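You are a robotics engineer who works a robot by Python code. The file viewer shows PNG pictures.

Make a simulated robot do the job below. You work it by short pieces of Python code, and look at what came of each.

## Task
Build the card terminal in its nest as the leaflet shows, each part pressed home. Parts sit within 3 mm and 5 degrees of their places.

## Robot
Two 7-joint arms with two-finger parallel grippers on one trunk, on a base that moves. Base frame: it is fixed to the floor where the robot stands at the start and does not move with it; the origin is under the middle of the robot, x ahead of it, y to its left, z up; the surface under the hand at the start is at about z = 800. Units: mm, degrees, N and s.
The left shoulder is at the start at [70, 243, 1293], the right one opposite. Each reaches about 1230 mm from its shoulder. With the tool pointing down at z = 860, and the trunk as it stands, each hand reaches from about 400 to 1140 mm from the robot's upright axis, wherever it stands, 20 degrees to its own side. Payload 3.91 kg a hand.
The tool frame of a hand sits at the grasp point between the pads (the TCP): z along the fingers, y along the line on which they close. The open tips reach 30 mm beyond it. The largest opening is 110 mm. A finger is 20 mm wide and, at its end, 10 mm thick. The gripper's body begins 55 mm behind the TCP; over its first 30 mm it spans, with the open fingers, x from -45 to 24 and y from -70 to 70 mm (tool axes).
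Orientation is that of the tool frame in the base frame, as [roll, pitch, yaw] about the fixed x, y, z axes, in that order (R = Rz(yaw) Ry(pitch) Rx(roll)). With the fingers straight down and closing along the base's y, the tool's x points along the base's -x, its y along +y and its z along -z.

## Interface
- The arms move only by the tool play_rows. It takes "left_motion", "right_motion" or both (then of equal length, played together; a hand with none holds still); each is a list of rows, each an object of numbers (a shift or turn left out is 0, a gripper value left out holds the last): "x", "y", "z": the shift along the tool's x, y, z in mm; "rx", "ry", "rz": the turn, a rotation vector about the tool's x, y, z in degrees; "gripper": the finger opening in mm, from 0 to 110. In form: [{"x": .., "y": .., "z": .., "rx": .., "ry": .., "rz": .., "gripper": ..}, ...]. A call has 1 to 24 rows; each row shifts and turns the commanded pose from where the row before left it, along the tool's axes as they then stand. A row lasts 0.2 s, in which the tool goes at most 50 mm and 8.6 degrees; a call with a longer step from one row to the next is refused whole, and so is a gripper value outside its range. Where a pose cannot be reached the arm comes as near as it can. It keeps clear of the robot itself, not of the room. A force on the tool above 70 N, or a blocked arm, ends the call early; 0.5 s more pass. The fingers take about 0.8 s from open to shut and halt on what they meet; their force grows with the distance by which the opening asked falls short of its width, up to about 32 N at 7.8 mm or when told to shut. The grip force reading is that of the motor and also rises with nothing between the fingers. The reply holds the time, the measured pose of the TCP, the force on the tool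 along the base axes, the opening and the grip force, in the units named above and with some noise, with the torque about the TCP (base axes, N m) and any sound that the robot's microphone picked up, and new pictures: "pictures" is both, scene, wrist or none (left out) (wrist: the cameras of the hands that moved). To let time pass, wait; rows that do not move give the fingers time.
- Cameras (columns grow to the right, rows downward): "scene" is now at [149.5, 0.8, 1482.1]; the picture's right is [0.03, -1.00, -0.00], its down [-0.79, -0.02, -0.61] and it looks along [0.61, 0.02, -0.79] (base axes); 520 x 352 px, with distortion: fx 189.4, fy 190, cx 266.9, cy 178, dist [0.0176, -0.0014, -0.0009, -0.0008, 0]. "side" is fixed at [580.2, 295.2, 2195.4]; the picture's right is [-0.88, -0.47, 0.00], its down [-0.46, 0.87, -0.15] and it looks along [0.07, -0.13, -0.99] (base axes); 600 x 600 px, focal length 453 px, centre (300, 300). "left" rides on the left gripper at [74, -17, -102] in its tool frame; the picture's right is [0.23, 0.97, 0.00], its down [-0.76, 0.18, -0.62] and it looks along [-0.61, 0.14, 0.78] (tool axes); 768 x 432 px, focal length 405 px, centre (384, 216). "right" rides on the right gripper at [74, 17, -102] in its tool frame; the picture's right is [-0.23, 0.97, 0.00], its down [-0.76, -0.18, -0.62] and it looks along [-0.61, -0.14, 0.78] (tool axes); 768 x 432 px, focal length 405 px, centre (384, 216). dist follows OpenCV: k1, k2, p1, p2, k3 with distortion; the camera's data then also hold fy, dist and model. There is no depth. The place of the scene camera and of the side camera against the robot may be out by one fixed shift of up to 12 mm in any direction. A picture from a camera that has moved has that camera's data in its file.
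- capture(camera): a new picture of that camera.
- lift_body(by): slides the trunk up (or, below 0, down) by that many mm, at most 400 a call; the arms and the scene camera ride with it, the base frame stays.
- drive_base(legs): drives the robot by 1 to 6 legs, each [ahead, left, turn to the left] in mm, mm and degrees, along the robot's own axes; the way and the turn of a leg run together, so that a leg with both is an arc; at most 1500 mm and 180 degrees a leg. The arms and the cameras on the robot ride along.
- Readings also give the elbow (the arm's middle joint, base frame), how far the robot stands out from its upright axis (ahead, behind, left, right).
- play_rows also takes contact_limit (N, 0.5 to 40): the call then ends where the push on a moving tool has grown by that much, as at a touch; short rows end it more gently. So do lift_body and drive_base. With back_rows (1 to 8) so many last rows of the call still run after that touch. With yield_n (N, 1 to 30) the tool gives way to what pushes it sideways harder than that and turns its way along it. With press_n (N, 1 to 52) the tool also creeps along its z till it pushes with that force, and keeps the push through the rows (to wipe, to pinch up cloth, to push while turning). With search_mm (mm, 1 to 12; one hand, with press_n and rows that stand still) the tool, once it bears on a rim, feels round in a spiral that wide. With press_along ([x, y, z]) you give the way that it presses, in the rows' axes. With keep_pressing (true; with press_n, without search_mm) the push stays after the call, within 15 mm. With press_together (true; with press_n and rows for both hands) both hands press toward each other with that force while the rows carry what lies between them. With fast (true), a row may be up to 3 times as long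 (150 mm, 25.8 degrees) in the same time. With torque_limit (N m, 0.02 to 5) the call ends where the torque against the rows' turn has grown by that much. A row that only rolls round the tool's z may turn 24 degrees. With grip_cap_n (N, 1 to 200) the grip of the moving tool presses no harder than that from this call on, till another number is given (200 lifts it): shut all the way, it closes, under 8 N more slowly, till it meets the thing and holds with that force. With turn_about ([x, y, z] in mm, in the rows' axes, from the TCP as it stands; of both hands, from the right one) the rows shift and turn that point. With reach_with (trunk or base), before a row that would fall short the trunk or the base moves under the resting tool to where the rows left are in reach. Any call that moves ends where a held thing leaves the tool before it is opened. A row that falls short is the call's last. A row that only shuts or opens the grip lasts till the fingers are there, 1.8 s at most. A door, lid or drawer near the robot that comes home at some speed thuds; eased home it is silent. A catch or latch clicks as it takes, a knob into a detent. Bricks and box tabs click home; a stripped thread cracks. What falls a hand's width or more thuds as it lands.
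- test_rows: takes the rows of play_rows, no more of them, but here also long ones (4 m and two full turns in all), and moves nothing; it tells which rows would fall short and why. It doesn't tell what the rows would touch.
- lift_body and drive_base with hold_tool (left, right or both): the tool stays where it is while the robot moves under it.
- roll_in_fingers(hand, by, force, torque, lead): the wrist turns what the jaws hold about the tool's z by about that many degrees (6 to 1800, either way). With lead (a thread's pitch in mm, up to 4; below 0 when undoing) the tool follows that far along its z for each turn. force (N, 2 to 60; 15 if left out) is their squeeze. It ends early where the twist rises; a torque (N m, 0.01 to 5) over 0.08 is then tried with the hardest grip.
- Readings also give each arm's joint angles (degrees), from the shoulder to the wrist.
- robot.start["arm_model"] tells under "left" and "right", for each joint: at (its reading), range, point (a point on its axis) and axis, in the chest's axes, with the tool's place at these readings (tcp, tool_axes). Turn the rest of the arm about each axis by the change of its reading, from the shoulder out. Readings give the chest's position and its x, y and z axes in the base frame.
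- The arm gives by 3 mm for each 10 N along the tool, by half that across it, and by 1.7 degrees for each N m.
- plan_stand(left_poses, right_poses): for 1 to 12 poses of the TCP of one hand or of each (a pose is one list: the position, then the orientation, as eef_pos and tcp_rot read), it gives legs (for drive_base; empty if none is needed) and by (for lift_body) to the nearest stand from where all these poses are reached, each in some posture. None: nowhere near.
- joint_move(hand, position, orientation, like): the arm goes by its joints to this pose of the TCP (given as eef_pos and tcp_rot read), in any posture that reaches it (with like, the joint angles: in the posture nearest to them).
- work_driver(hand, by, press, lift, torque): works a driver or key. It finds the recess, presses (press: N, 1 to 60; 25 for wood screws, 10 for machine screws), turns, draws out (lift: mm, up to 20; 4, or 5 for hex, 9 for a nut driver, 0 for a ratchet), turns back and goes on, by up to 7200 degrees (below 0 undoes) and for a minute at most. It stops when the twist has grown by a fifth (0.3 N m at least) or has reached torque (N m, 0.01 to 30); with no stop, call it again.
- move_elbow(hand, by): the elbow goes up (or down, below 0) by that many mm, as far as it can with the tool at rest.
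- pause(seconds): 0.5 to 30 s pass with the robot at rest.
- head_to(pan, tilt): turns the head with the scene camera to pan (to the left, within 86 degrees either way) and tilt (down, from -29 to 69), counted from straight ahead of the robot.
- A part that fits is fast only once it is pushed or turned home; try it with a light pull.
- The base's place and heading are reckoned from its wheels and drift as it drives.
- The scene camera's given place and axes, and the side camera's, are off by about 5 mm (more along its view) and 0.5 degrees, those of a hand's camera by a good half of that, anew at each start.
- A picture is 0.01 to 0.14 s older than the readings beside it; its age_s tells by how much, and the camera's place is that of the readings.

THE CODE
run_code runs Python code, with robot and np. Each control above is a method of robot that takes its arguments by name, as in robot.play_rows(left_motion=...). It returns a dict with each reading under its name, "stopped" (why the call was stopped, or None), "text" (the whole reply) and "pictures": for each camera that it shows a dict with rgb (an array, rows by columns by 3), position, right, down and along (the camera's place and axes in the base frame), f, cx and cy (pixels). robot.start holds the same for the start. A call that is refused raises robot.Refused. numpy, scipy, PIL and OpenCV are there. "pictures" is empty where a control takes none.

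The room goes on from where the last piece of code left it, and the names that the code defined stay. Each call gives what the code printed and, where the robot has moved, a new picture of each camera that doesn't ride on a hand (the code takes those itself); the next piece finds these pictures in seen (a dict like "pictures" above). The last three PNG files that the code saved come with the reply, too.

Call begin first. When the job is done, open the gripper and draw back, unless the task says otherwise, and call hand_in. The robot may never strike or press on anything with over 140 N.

Request:
begin()

```text
The code runs in /workdir/runs/start0.
time: 0.0
left_eef_pos: [860.6, 252.8, 1063.0]
left_tcp_rot: [180.0, 0.0, -179.9]
left_ft_force: [-0.6, 1.2, -0.5]
left_moment: [-0.02, 0.03, 0.02]
left_grip_width: 110.0
left_grip_force: 0.1
left_joint angles: [66.4, 39.8, -58.2, 91.5, 71.4, -105.5, 43.9]
left_elbow: [479.8, 568.5, 1134.2]
right_eef_pos: [745.3, -388.9, 1138.2]
right_tcp_rot: [179.9, -0.1, 179.9]
right_ft_force: [-0.3, 0.5, 0.0]
right_moment: [0.03, -0.02, -0.02]
right_grip_width: 109.9
right_grip_force: 0.1
right_joint angles: [61.0, 56.3, -46.9, 107.0, -100.9, 111.3, -137.5]
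right_elbow: [366.4, -676.5, 1159.0]
trunk travel left (down, up): [-738.0, 202.0]
robot x, y, heading: [0.8, 1.6, -0.1]
stands out: [925.0, 270.0, 663.0, 777.0]
chest position: [13.4, -1.9, 1292.8]
chest axes: [[1.0, 0.0, -0.01], [0.0, 1.0, 0.001], [0.01, -0.001, 0.9999]]
head pan, tilt: [1.5, 52.0]
at 0 s; pictures: scene, side
```

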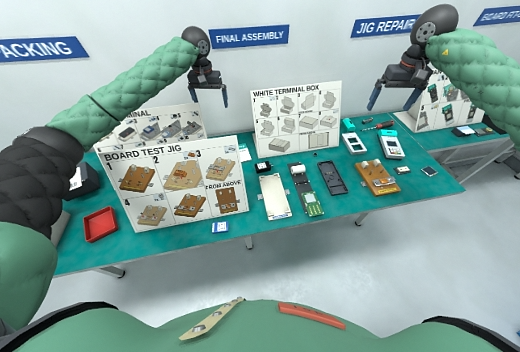

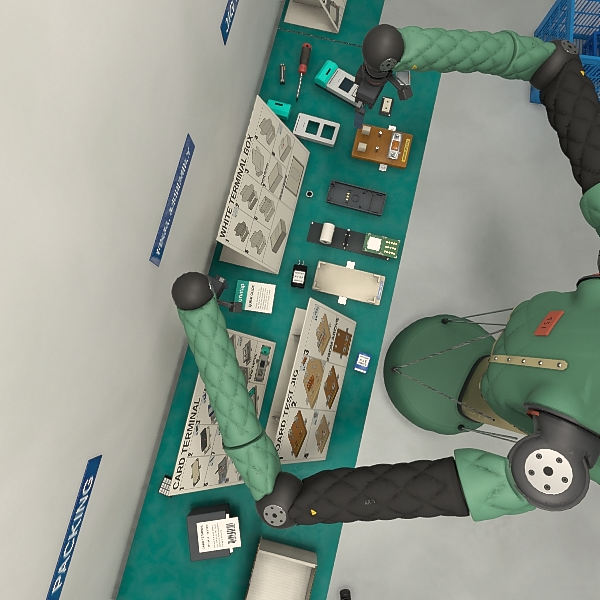

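```python
from PIL import Image
import os, json
print(robot.start.keys())
print(robot.start['arm_model'])
def cap(c, name=None, scale=1):
    r = robot.capture(camera=c)
    p = r['pictures'][c]
    im = Image.fromarray(p['rgb'])
    if scale!=1: im = im.resize((int(im.width*scale), int(im.height*scale)), Image.LANCZOS)
    im.save((name or c)+'.png')
    return p
pl = cap('left', scale=1.5); pr = cap('right', scale=1.5); ps=cap('scene', scale=3)
for p in (pl,pr,ps): print({k:v for k,v in p.items() if k!='rgb'})
```

```text
dict_keys(['stopped', 'text', 'time', 'left_eef_pos', 'left_tcp_rot', 'left_ft_force', 'left_moment', 'left_grip_width', 'left_grip_force', 'left_joint angles', 'left_elbow', 'right_eef_pos', 'right_tcp_rot', 'right_ft_force', 'right_moment', 'right_grip_width', 'right_grip_force', 'right_joint angles', 'right_elbow', 'trunk travel left (down, up)', 'robot x, y, heading', 'stands out', 'chest position', 'chest axes', 'head pan, tilt', 'pictures', 'arm_model'])
{'left': {'at': [66.42, 39.85, -58.16, 91.46, 71.43, -105.52, 43.93], 'range': [[-66.0, 170.0], [-23.0, 147.0], [-147.0, 147.0], [2.0, 144.0], [-164.0, 164.0], [-115.0, 115.0], [-172.0, 172.0]], 'point': [[57.1, 157.2, 1.2], [57.1, 243.8, 1.1], [171.7, 347.7, -47.7], [465.5, 566.0, -151.4], [602.5, 482.4, -117.4], [836.3, 255.6, -21.9], [837.4, 255.6, -76.9]], 'axis': [[0.0, -1.0, 0.001], [0.3908, 0.0009, 0.9205], [-0.7067, -0.6404, 0.3007], [-0.0209, -0.4059, -0.9137], [-0.689, 0.668, -0.2811], [-0.6934, -0.7204, -0.0126], [-0.0188, 0.0007, 0.9998]], 'slides': [False, False, False, False, False, False, False], 'tcp': [839.9, 255.5, -211.9], 'tool_axes': [[-0.9998, -0.0004, -0.0188], [-0.0004, 1.0, -0.0007], [0.0188, -0.0007, -0.9998]]}, 'right': {'at': [60.97, 56.27, -46.88, 106.98, -100.9, 111.28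, -137.46], 'range': [[-66.0, 170.0], [-23.0, 147.0], [-147.0, 147.0], [2.0, 144.0], [-164.0, 164.0], [-115.0, 115.0], [-172.0, 172.0]], 'point': [[57.1, -154.5, 1.5], [57.1, -241.2, 1.6], [136.3, -376.1, -41.2], [353.0, -676.0, -129.5], [488.2, -600.4, -75.6], [718.8, -386.2, 51.5], [719.8, -386.3, -3.4]], 'axis': [[0.0, -1.0, 0.001], [-0.4765, -0.0009, -0.8792], [0.4882, -0.8319, -0.2638], [-0.1519, -0.3786, 0.913], [0.6794, 0.6309, 0.3747], [-0.6762, 0.7366, -0.0141], [0.0189, -0.0018, -0.9998]], 'slides': [False, False, False, False, False, False, False], 'tcp': [722.4, -386.6, -138.4], 'tool_axes': [[-0.9998, -0.0004, -0.0189], [-0.0004, 1.0, -0.0018], [0.0189, -0.0018, -0.9998]]}}
{'position': array([ 787.9,  236.7, 1165.6]), 'right': array([-0.2272,  0.9739,  0.0016]), 'down': array([0.7625, 0.1769, 0.6224]), 'along': array([ 0.6057,  0.1426, -0.7828]), 'f': 405.4, 'cx': 384.0, 'cy': 216.0, 'age_s': 0.041}
{'position': array([ 672.7, -371.1, 1241.3]), 'right': array([ 2.269e-01,  9.739e-01, -9.000e-04]), 'down': array([ 0.7632, -0.1772,  0.6214]), 'along': array([ 0.605 , -0.1417, -0.7835]), 'f': 405.4, 'cx': 384.0, 'cy': 216.0, 'age_s': 0.036}
{'position': array([1.4950e+02, 8.0000e-01, 1.4821e+03]), 'right': array([ 0.0266, -0.9996, -0.0013]), 'down': array([-0.7937, -0.0204, -0.608 ]), 'along': array([ 0.6077,  0.0172, -0.7939]), 'f': 189.4, 'cx': 266.9, 'cy': 178.0, 'fy': 190.0, 'dist': array([ 0.0176, -0.0014, -0.0009, -0.0008,  0.    ]), 'model': 'radial', 'age_s': 0.033}
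at 0 s; pictures: left.png, right.png, scene.png
```

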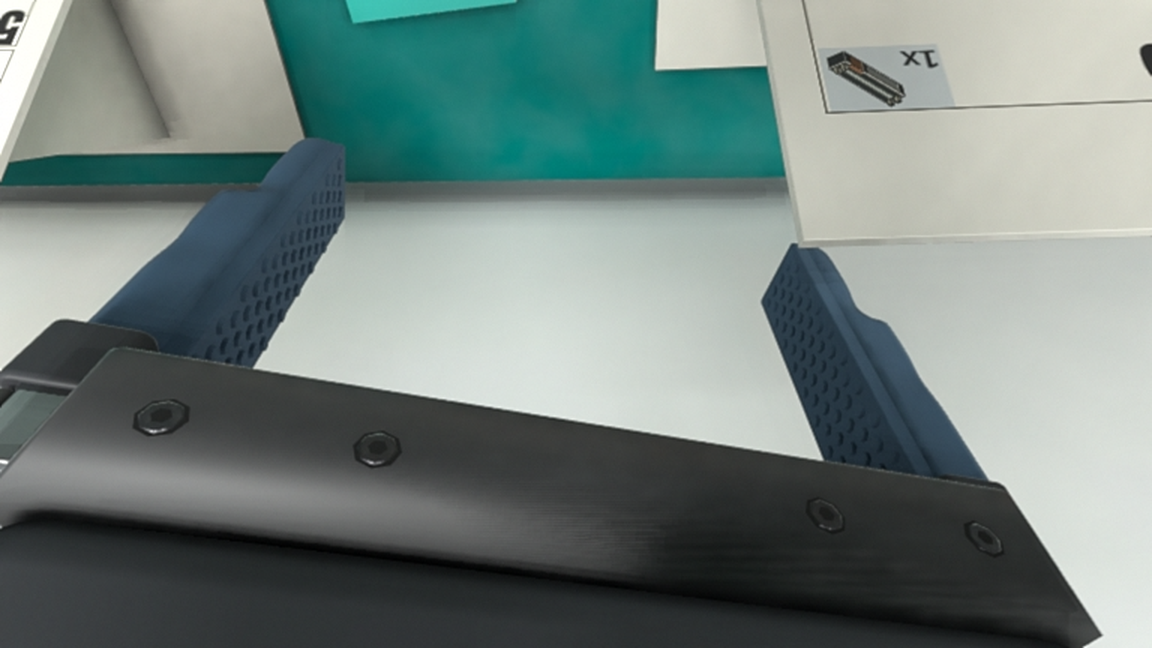

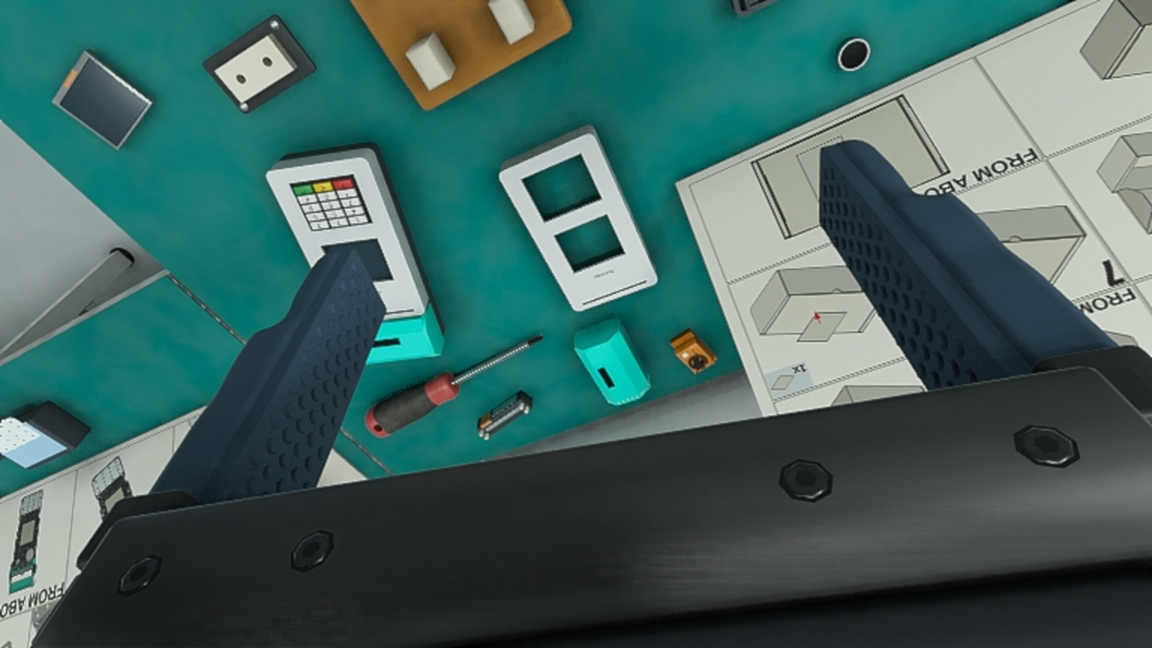

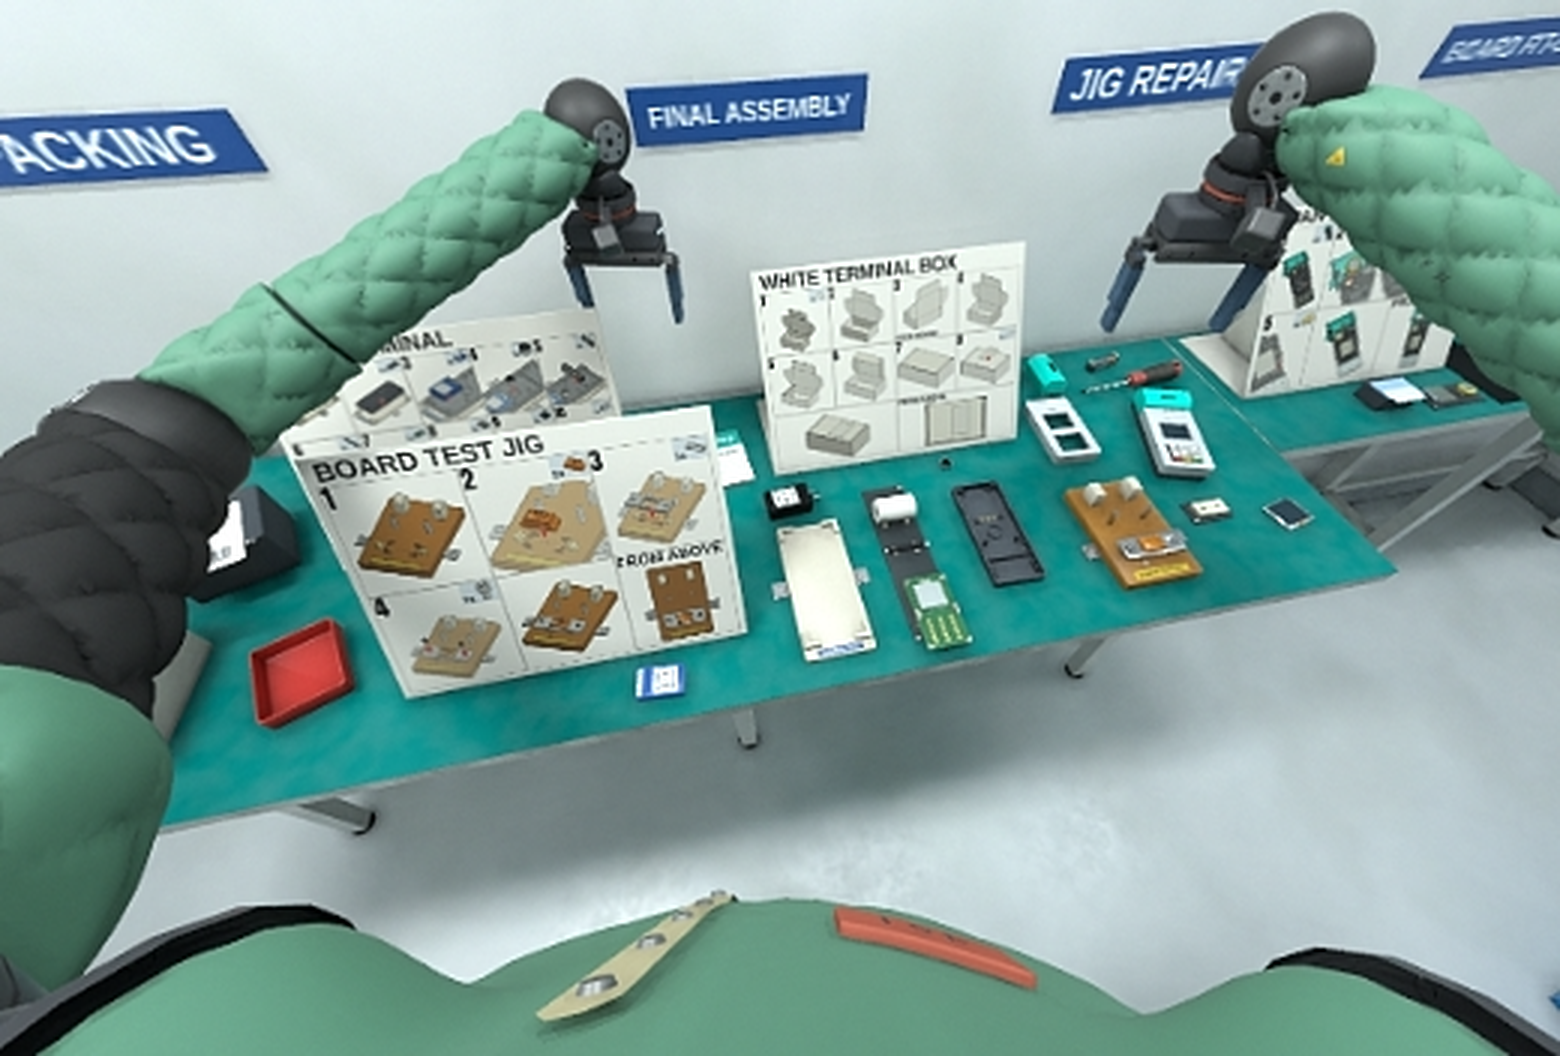

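```python
import cv2
from scipy.spatial.transform import Rotation as Rot
np.set_printoptions(precision=2, suppress=True, linewidth=160)
def ray(p,u,v):
    if 'dist' in p:
        K=np.array([[p['f'],0,p['cx']],[0,p.get('fy',p['f']),p['cy']],[0,0,1]])
        x,y=cv2.undistortPoints(np.array([[[u,v]]],float),K,np.array(p['dist']))[0,0]
    else:
        x=(u-p['cx'])/p['f']; y=(v-p['cy'])/p['f']
    d=np.array(p['along'])+x*np.array(p['right'])+y*np.array(p['down'])
    return np.array(p['position'],float), d/np.linalg.norm(d)
def onz(p,u,v,z):
    o,d=ray(p,u,v); return o+d*(z-o[2])/d[2]
def proj(p,P):
    P=np.atleast_2d(P)-np.array(p['position'])
    c=np.stack([P@p['right'],P@p['down'],P@p['along']],1)
    x=c[:,0]/c[:,2]; y=c[:,1]/c[:,2]
    if 'dist' in p:
        k1,k2,p1,p2,k3=p['dist']; r2=x*x+y*y; s=1+k1*r2+k2*r2**2+k3*r2**3
        x,y=x*s+2*p1*x*y+p2*(r2+2*x*x), y*s+p1*(r2+2*y*y)+2*p2*x*y
    return np.stack([p['cx']+p['f']*x,p['cy']+p.get('fy',p['f'])*y],1)
def tri(obs):
    A=np.zeros((3,3));b=np.zeros(3)
    rs=[ray(*o) for o in obs]
    for o,d in rs:
        M=np.eye(3)-np.outer(d,d);A+=M;b+=M@o
    X=np.linalg.solve(A,b)
    return X,[float(np.linalg.norm(np.cross(X-o,d))) for o,d in rs]
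def crop(p,box,scale,name,rot=0):
    im=Image.fromarray(p['rgb']).crop(box)
    im=im.resize((int(im.width*scale),int(im.height*scale)),Image.BICUBIC)
    if rot: im=im.rotate(rot,expand=True)
    im.save(name+'.png')
sd=cap('side')
crop(sd,(140,280,400,560),5,'a',-90)
crop(sd,(220,20,440,320),5,'b',-90)
for n,(u,v) in dict(nest=(349,282),chassis=(354,240),shell=(357,198),jig=(382,146),top=(316,129),batt=(362,362),printer=(299,274),cover=(279,110),keypad=(165,486),ctl_br=(275,343),ctl_bl=(262,483),btj_br=(356,320),btj_bl=(327,460)).items():
    print(n,onz(sd,u,v,800))
```

```text
nest [569.9 -12.6 800. ]
chassis [ 617.54 -140.92  800.  ]
shell [ 672.25 -269.93  800.  ]
jig [ 680.55 -467.63  800.  ]
top [ 899.51 -419.12  800.  ]
batt [422.08 189.92 800.  ]
printer [720.15  38.2  800.  ]
cover [1039.47 -421.45  800.  ]
keypad [769.79 782.13 800.  ]
ctl_br [683.91 263.46 800.  ]
ctl_bl [522.67 641.51 800.  ]
btj_br [496.46  83.73 800.  ]
btj_bl [384.09 494.62 800.  ]
at 0 s; pictures: side.png, a.png, b.png
```

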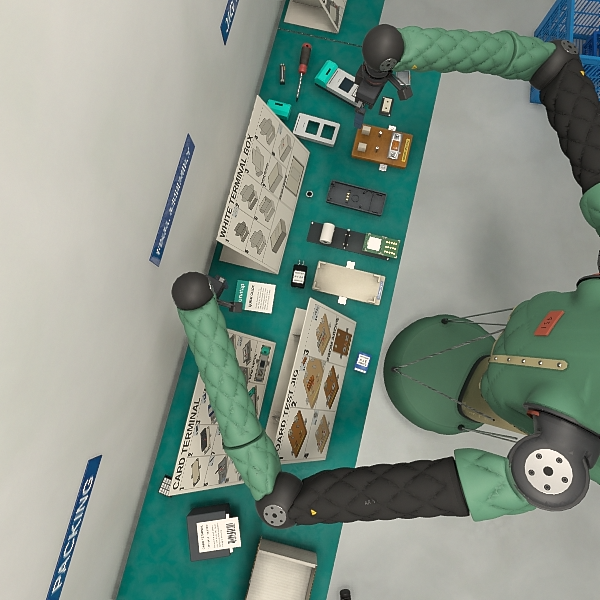

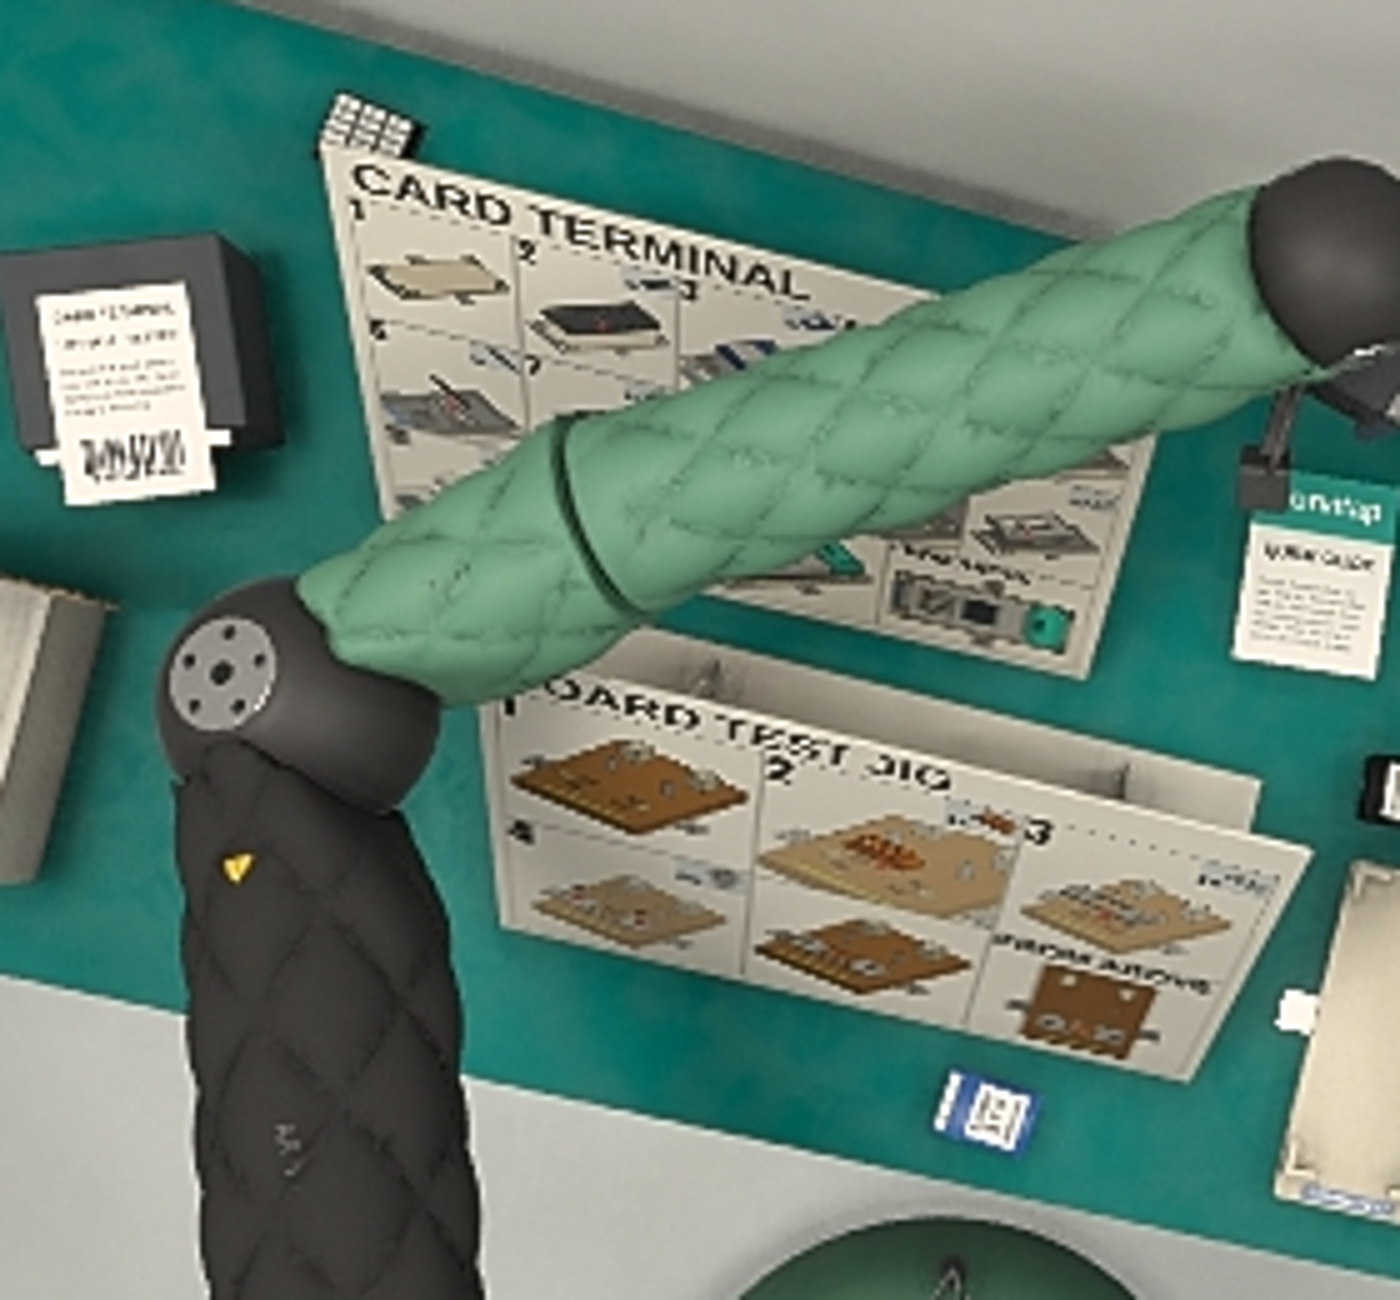

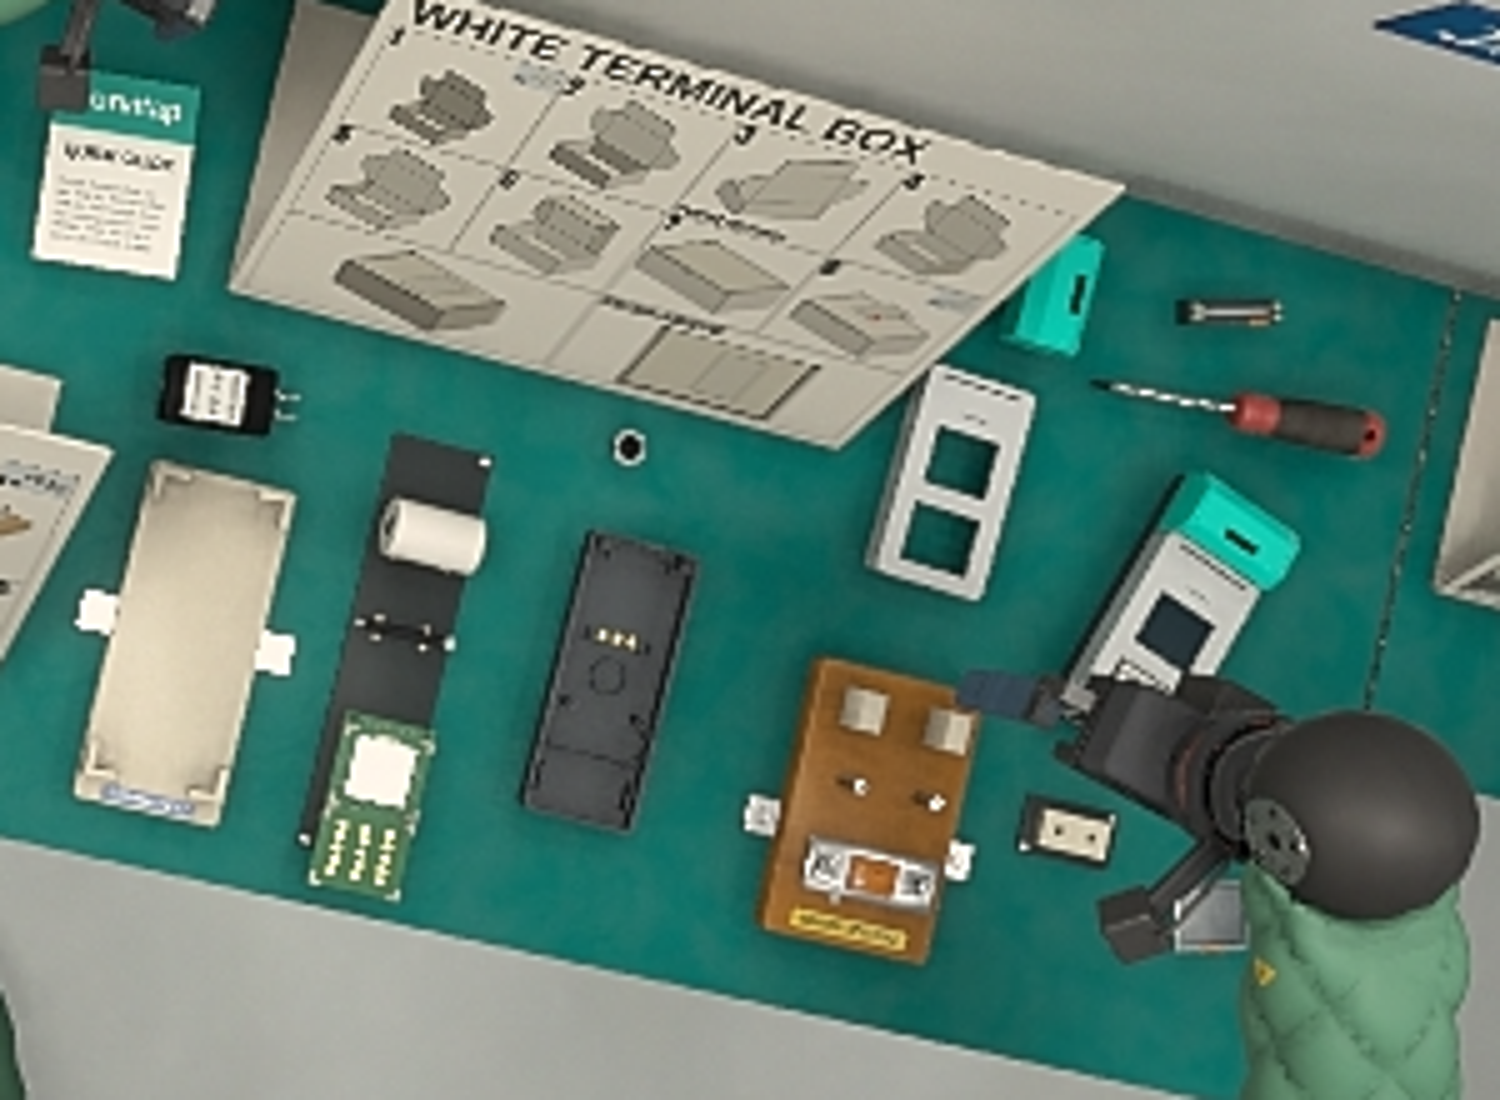

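```python
def sa(x,y): # a.png coords -> side px
    return (140+y/5, 560-x/5)
def sb(x,y):
    return (220+y/5, 320-x/5)
print('ctl top right',tri([(pl,800/1.5,243/1.5),(ps,598/3,309/3)]))
print('btj top right',tri([(sd,*sa(1311,851)),(ps,709/3,406/3)]))
print('btj bot right',tri([(sd,*sa(1188,1081)),(ps,746/3,633/3)]))
print('btj bot left',tri([(sd,*sa(502,925)),(ps,408/3,697/3)]))
print('wtb top right',tri([(sd,*sb(1125,186)),(ps,1025/3,241/3)]))
print('wtb bot right',tri([(sd,*sb(835,448)),(ps,1017/3,438/3),(pr,676/1.5,183/1.5)]))
print('wtb bot left',tri([(sd,*sb(231,288)),(ps,777/3,474/3)]))
print('ctl top left', onz(sd,*sa(322,147),1030), 'bot right', onz(sd,*sa(1088,678),800))
print('table front', onz(sd,*sa(0,975),800), onz(sd,*sb(1250,1100),800))
print('table back', onz(sd,*sa(230,0),800), onz(sd,*sb(1450,290),800))
```

```text
ctl top right (array([ 837.29,  290.19, 1063.35]), [2.62698979813651, 2.626989798136405])
btj top right (array([ 642.05,  122.1 , 1064.87]), [6.065288717321575, 6.065288717321677])
btj bot right (array([495.37,  87.16, 811.87]), [5.089101988876703, 5.089101988876751])
btj bot left (array([397.32, 489.41, 811.95]), [7.717175490203077, 7.717175490203215])
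wtb top right (array([1025.66, -304.58, 1064.55]), [7.222603216034131, 7.222603216033939])
wtb bot right (array([ 883.08, -342.14,  806.06]), [10.3073567928137, 7.257370004106118, 7.195138905489961])
wtb bot left (array([780.56,  63.73, 810.97]), [7.404739791355493, 7.404739791355507])
ctl top left [ 717.72  716.09 1030.  ] bot right [683.16 260.98 800.  ]
table front [237.06 728.03 800.  ] [ 629.36 -803.76  800.  ]
table back [794.6  883.02 800.  ] [1182.66 -679.67  800.  ]
at 0 s; pictures: none, as the robot has not moved
```

```python
S=dict(robot.start)
def upd(r):
    global S
    if 'left_eef_pos' in r: S=r
    return r
def Rm(rpy): return Rot.from_euler('xyz',rpy,degrees=True).as_matrix()
def pose(h): return np.array(S[h+'_eef_pos'],float), Rm(S[h+'_tcp_rot'])
def Rz(a): return Rot.from_euler('z',a,degrees=True).as_matrix()
def Ry(a): return Rot.from_euler('y',a,degrees=True).as_matrix()
def Rx(a): return Rot.from_euler('x',a,degrees=True).as_matrix()
R0=np.diag([-1.,1,-1])
def down(yaw,tilt=0,side=0):
    # tilt>0: fingers point forward (away from the camera side)
    return Rz(yaw)@Ry(-tilt)@Rx(side)@R0
def mkrows(p0,Ra,p1,Rb,step=35,astep=7,nmin=1):
    p1=np.array(p1,float)
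    rv=Rot.from_matrix(Ra.T@Rb).as_rotvec()
    n=int(max(nmin,np.ceil(np.linalg.norm(p1-p0)/step),np.ceil(np.degrees(np.linalg.norm(rv))/astep)))
    rows=[];R=Ra.copy();dR=Rot.from_rotvec(rv/n).as_matrix()
    for i in range(n):
        d=R.T@((p1-p0)/n); a=np.degrees(rv/n)
        rows.append(dict(x=float(d[0]),y=float(d[1]),z=float(d[2]),rx=float(a[0]),ry=float(a[1]),rz=float(a[2])))
        R=R@dR
    return rows
def st(h):
    print(h,'t',S['time'],'pos',S[h+'_eef_pos'],'rot',S[h+'_tcp_rot'],'F',S[h+'_ft_force'],'M',S[h+'_moment'],'w',S[h+'_grip_width'],'gf',S[h+'_grip_force'],'stop',S['stopped'])
def extra(r):
    keys=('time:','left_','right_','trunk travel','robot x','stands out','chest ','head pan')
    t=[l for l in r['text'].split('\n') if l.strip() and not l.startswith(keys)]
    if t: print('  >>',' | '.join(t))
def play(h,rows,quiet=False,**kw):
    r=upd(robot.play_rows(**{h+'_motion':rows},**kw))
    extra(r)
    if not quiet: st(h)
    return r
def move(h,p1,R1=None,step=35,astep=7,grip=None,quiet=False,check=True,**kw):
    p0,Ra=pose(h)
    if R1 is None: R1=Ra
    rows=mkrows(p0,Ra,p1,R1,step,astep)
    if grip is not None:
        for r in rows: r['gripper']=grip
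    for i in range(0,len(rows),24):
        r=play(h,rows[i:i+24],quiet=True,**kw)
        if r['stopped']: break
    if not quiet: st(h)
    return r
def test(h,p1,R1):
    p0,Ra=pose(h)
    rows=mkrows(p0,Ra,p1,R1,100,15)
    r=robot.test_rows(**{h+'_motion':rows}); print(r['text']); return r
def look(h,name=None,scale=1.8,rot=180):
    r=robot.capture(camera=h); p=r['pictures'][h]
    im=Image.fromarray(p['rgb']).resize((int(768*scale),int(432*scale)),Image.BICUBIC)
    if rot: im=im.rotate(rot,expand=True)
    im.save((name or h)+'.png'); return p
p,R=pose('left')
move('left',p+[0,0,130])
test('left',[640,470,1180],down(15,10))
print(S['left_elbow'])
```

```text
>> left joints allow a turn about the tool's z of: [210.0, -120.0]
left t 2.0 pos [856.3, 254.1, 1193.9] rot [180.0, 0.0, -179.9] F [0.6, 0.6, 0.0] M [0.0, 0.0, 0.0] w 110.0 gf 0.1 stop None
every row is in reach
[488.4, 583.4, 1263.1]
at 2 s; pictures: scene, side
```

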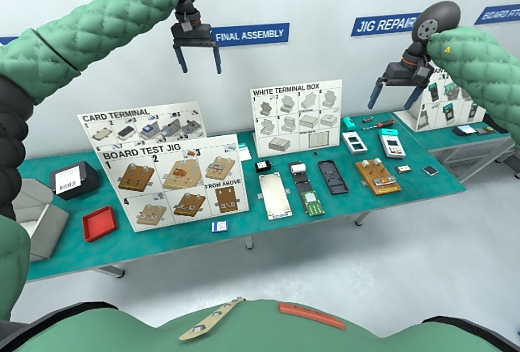

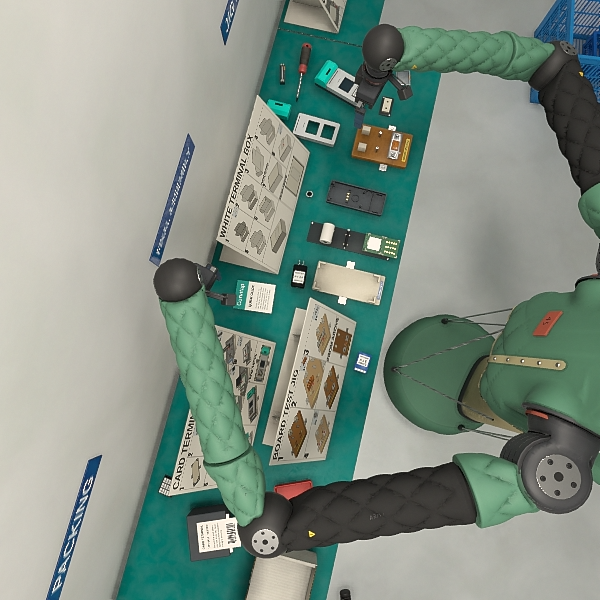

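```python
move('left',[690,480,1190],down(3,12))
move('left',[690,480,1115])
L1=look('left')
```

```text
>> left joints allow a turn about the tool's z of: [210.0, -130.0]
left t 4.9 pos [694.5, 477.1, 1191.3] rot [-179.9, 11.7, -177.2] F [0.4, 0.7, -0.6] M [0.0, 0.01, 0.03] w 110.0 gf 0.0 stop None
  >> left joints allow a turn about the tool's z of: [210.0, -130.0]
left t 6.6 pos [691.5, 480.8, 1113.7] rot [-179.9, 11.7, -177.2] F [0.0, 0.0, -0.2] M [0.01, -0.01, -0.04] w 110.0 gf 0.0 stop None
at 7 s; pictures: scene, side, left.png
```

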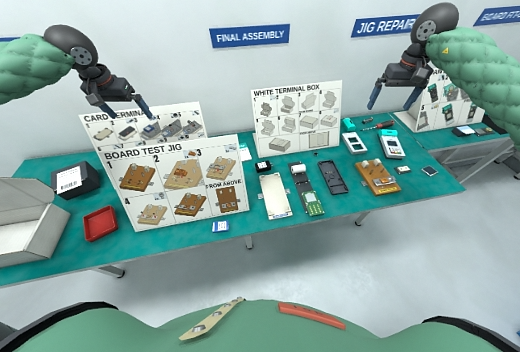

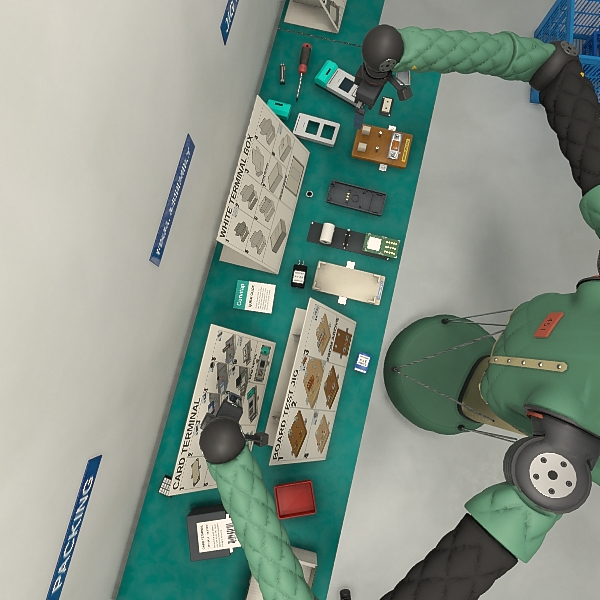

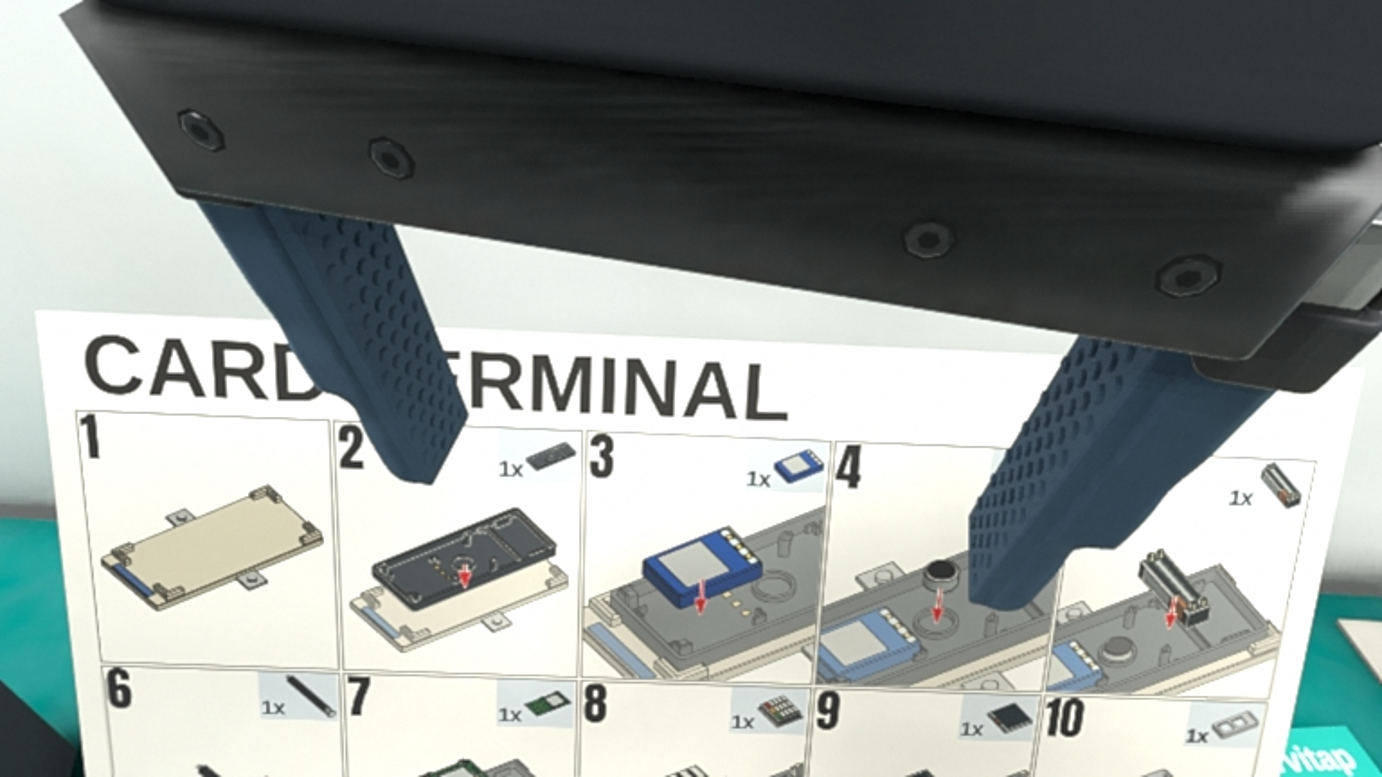

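```python
move('left',[690,480,1100],down(3,-12))
L2=look('left')
```

```text
>> left joints allow a turn about the tool's z of: [210.0, -130.0]
left t 7.8 pos [690.1, 484.0, 1102.4] rot [-180.0, -11.9, -176.9] F [-0.2, 0.5, -0.8] M [0.01, 0.01, 0.0] w 110.0 gf 0.1 stop None
at 8 s; pictures: scene, side, left.png
```

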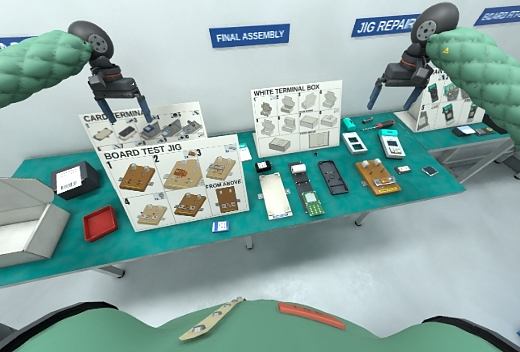

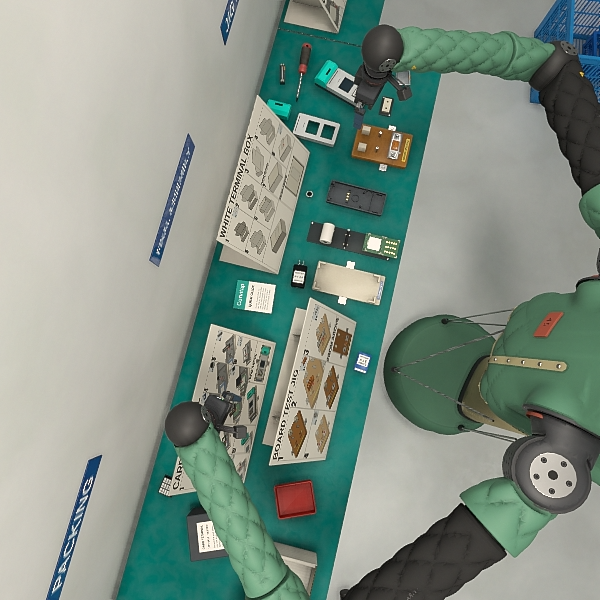

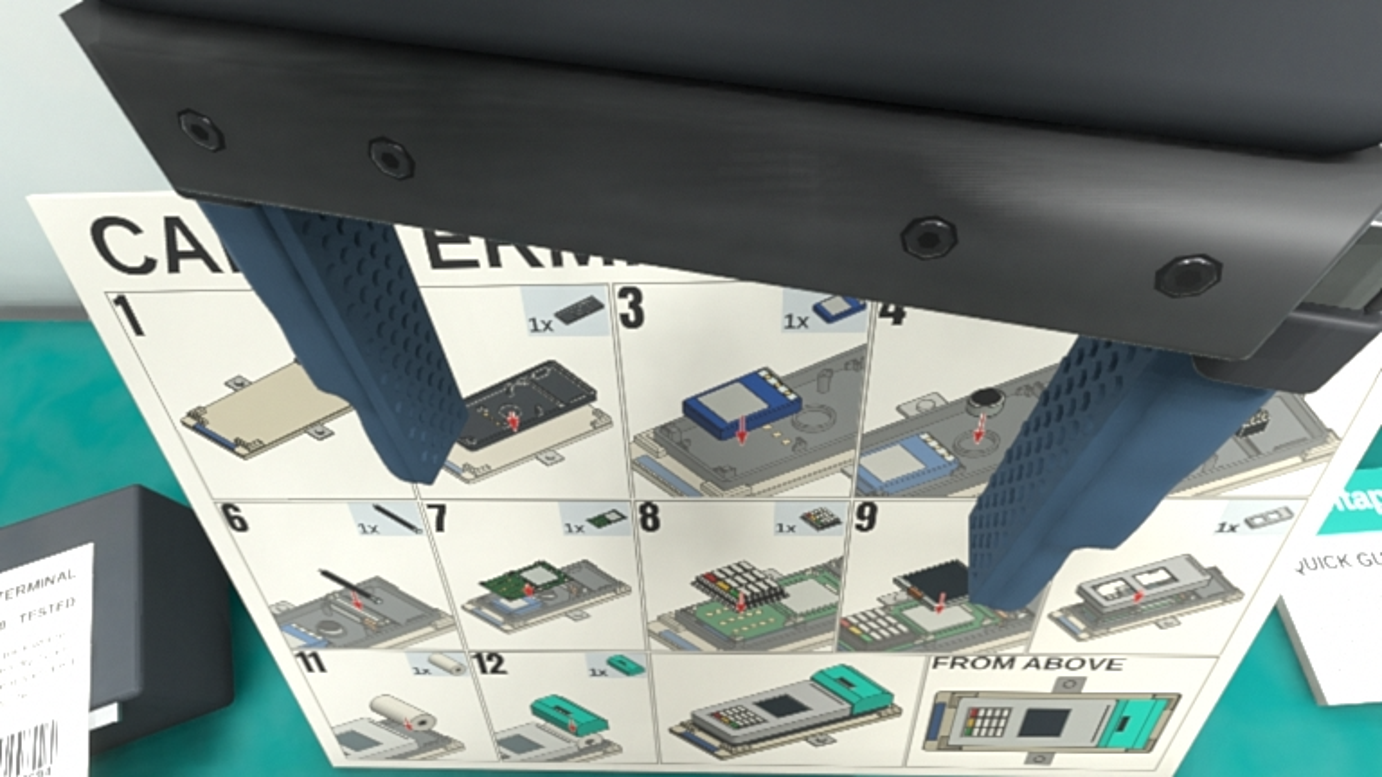

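```python
def D(X,Y,s=1.8): return (768-X/s-0.5, 432-Y/s-0.5)
pts={}
for n,a,b in [('TL',(37,310),(27,195)),('g_1_6',(102,665),(213,498)),('g23',(582,681),(632,500)),('g34',(816,687),(851,501)),('g_top23',(584,430),(611,285)),('g_topl',(76,411),(105,293))]:
    X,e=tri([(L1,*D(*a)),(L2,*D(*b))]); pts[n]=X; print(n,X,e)
sd=cap('side')
print(tri([(L2,*D(333,766)),(sd,261,486)]))
print(L1['position'],L2['position'])
```

```text
TL [ 724.27  691.9  1064.77] [1.553017746700522, 1.5530177467008075]
g_1_6 [672.22 673.86 958.43] [1.3281941619574409, 1.3281941619574356]
g23 [711.46 516.83 964.84] [0.6585636430934884, 0.658563643093424]
g34 [729.13 441.65 971.12] [0.4389629479219202, 0.4389629479218422]
g_top23 [ 748.93  526.61 1043.43] [1.4990480741331673, 1.4990480741331236]
g_topl [ 710.88  678.19 1039.36] [1.4400054978441796, 1.4400054978442363]
(array([543.56, 684.83, 713.52]), [28.79375592220887, 28.793755922209062])
[ 598.9  459.8 1198.5] [ 640.5  462.3 1216. ]
at 8 s; pictures: side.png
```

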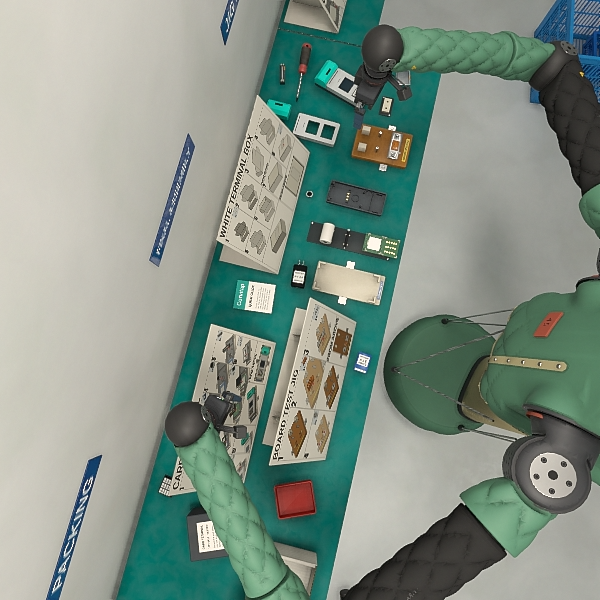

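```python
nb=np.array([0.963,0.27,0]); ub=np.array([0.27,-0.963,0])
def B(n,u,z): return nb*n+ub*u+np.array([0,0,z])
def toB(P): P=np.array(P); return np.array([P@nb,P@ub,P[2]])
print(toB(pts['TL']),toB(pose('left')[0]))
move('left',B(762,-280,1100),down(12,-3))
move('left',B(762,-280,1010),down(12,-3),step=20)
L3=look('left')
print(toB(L3['position']), S['left_elbow'])
```

```text
[ 884.29 -470.75 1064.77] [ 795.25 -279.76 1102.4 ]
  >> left joints allow a turn about the tool's z of: [220.0, -120.0]
left t 8.8 pos [659.2, 475.3, 1099.9] rot [-179.9, -3.2, -168.0] F [0.0, -0.1, -0.8] M [0.03, 0.01, -0.01] w 110.0 gf 0.0 stop None
  >> left joints allow a turn about the tool's z of: [220.0, -120.0]
left t 10.5 pos [655.9, 475.2, 1009.0] rot [179.9, -2.7, -168.0] F [1.5, 0.7, -0.7] M [-0.04, 0.02, 0.01] w 110.0 gf 0.2 stop None
[ 689.24 -267.32 1114.4 ] [237.5, 756.3, 1230.7]
at 11 s; pictures: scene, side, left.png
```

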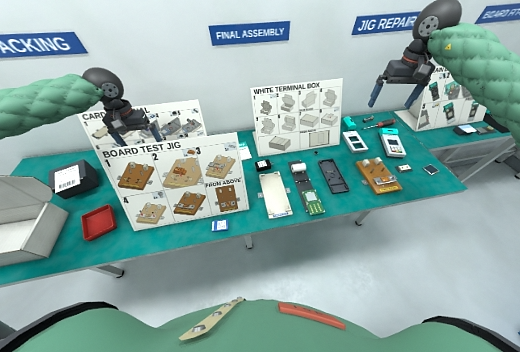

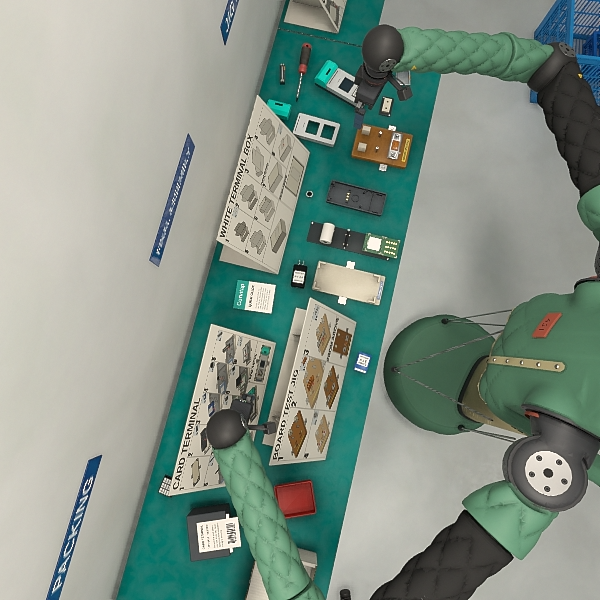

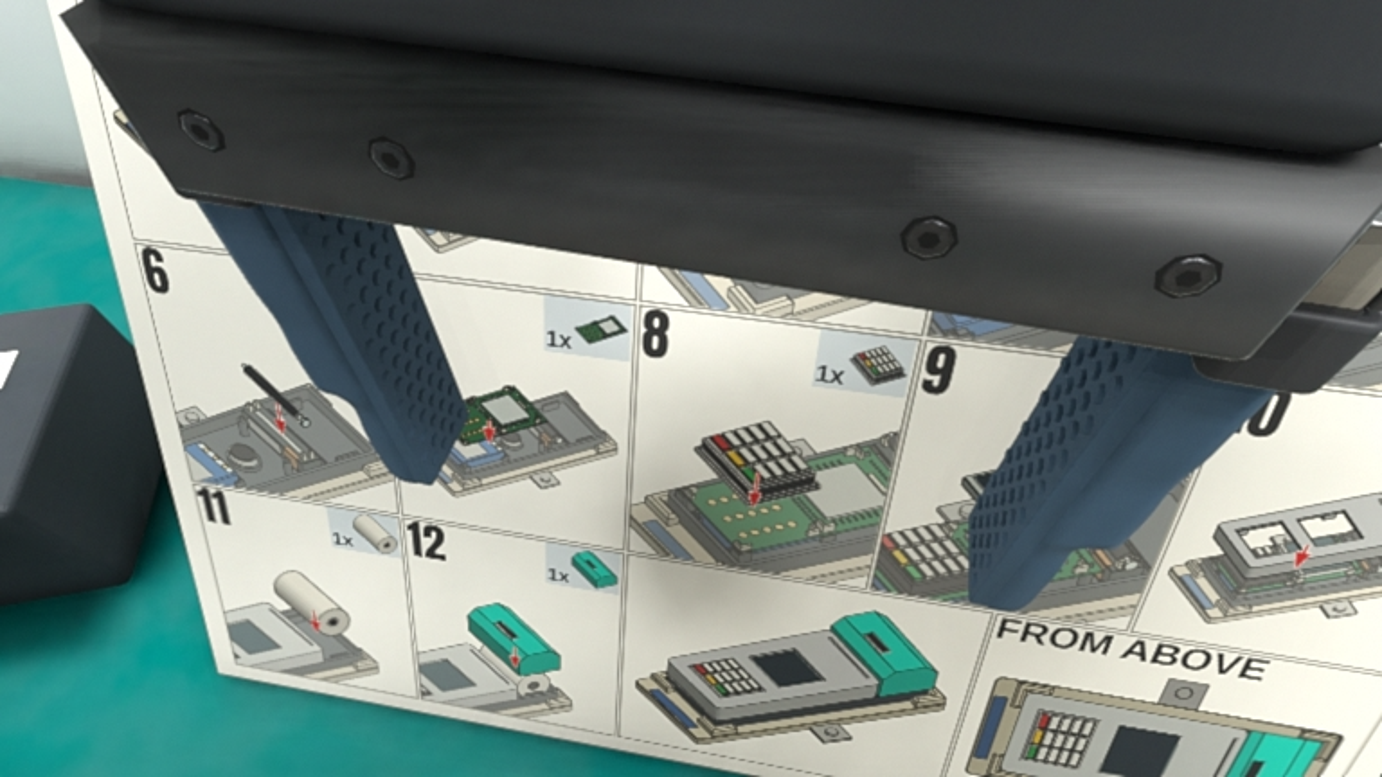

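```python
def warp(p,O,ex,ey,w,h,ppm,name=None):
    # O: top-left 3D, ex right, ey down
    xs,ys=np.meshgrid((np.arange(int(w*ppm))+.5)/ppm,(np.arange(int(h*ppm))+.5)/ppm)
    P=O+xs[...,None]*ex+ys[...,None]*ey
    uv=proj(p,P.reshape(-1,3)).reshape(xs.shape+(2,)).astype(np.float32)
    im=cv2.remap(p['rgb'],uv[...,0],uv[...,1],cv2.INTER_CUBIC)
    if name: Image.fromarray(im).save(name+'.png')
    return im
def avg(h,n=4):
    ps=[robot.capture(camera=h)['pictures'][h] for i in range(n)]
    p=dict(ps[0]); p['rgb']=np.mean([q['rgb'] for q in ps],0).round().astype(np.uint8)
    for k in ('position','right','down','along'): p[k]=np.mean([q[k] for q in ps],0)
    return p
lex=ub; ley=-(nb*np.sin(np.radians(29))+np.array([0,0,1])*np.cos(np.radians(29)))
LT=B(884,-471,1064.5)
def panel(p,x0,y0,w,h,ppm,name): return warp(p,LT+lex*x0+ley*y0,lex,ley,w,h,ppm,name)
move('left',B(762,-385,1010),down(12,-3),step=20,quiet=True)
L4=avg('left'); panel(L4,0,105,180,190,7,'a')
move('left',B(762,-150,1010),down(12,-3),step=25,quiet=True)
L5=avg('left'); panel(L5,240,105,180,190,7,'b')
panel(L3,150,105,130,110,9,'c');
```

```text
>> left joints allow a turn about the tool's z of: [210.0, -130.0]
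  >> left joints allow a turn about the tool's z of: [230.0, -110.0]
at 15 s; pictures: scene, side, a.png, b.png, c.png
```

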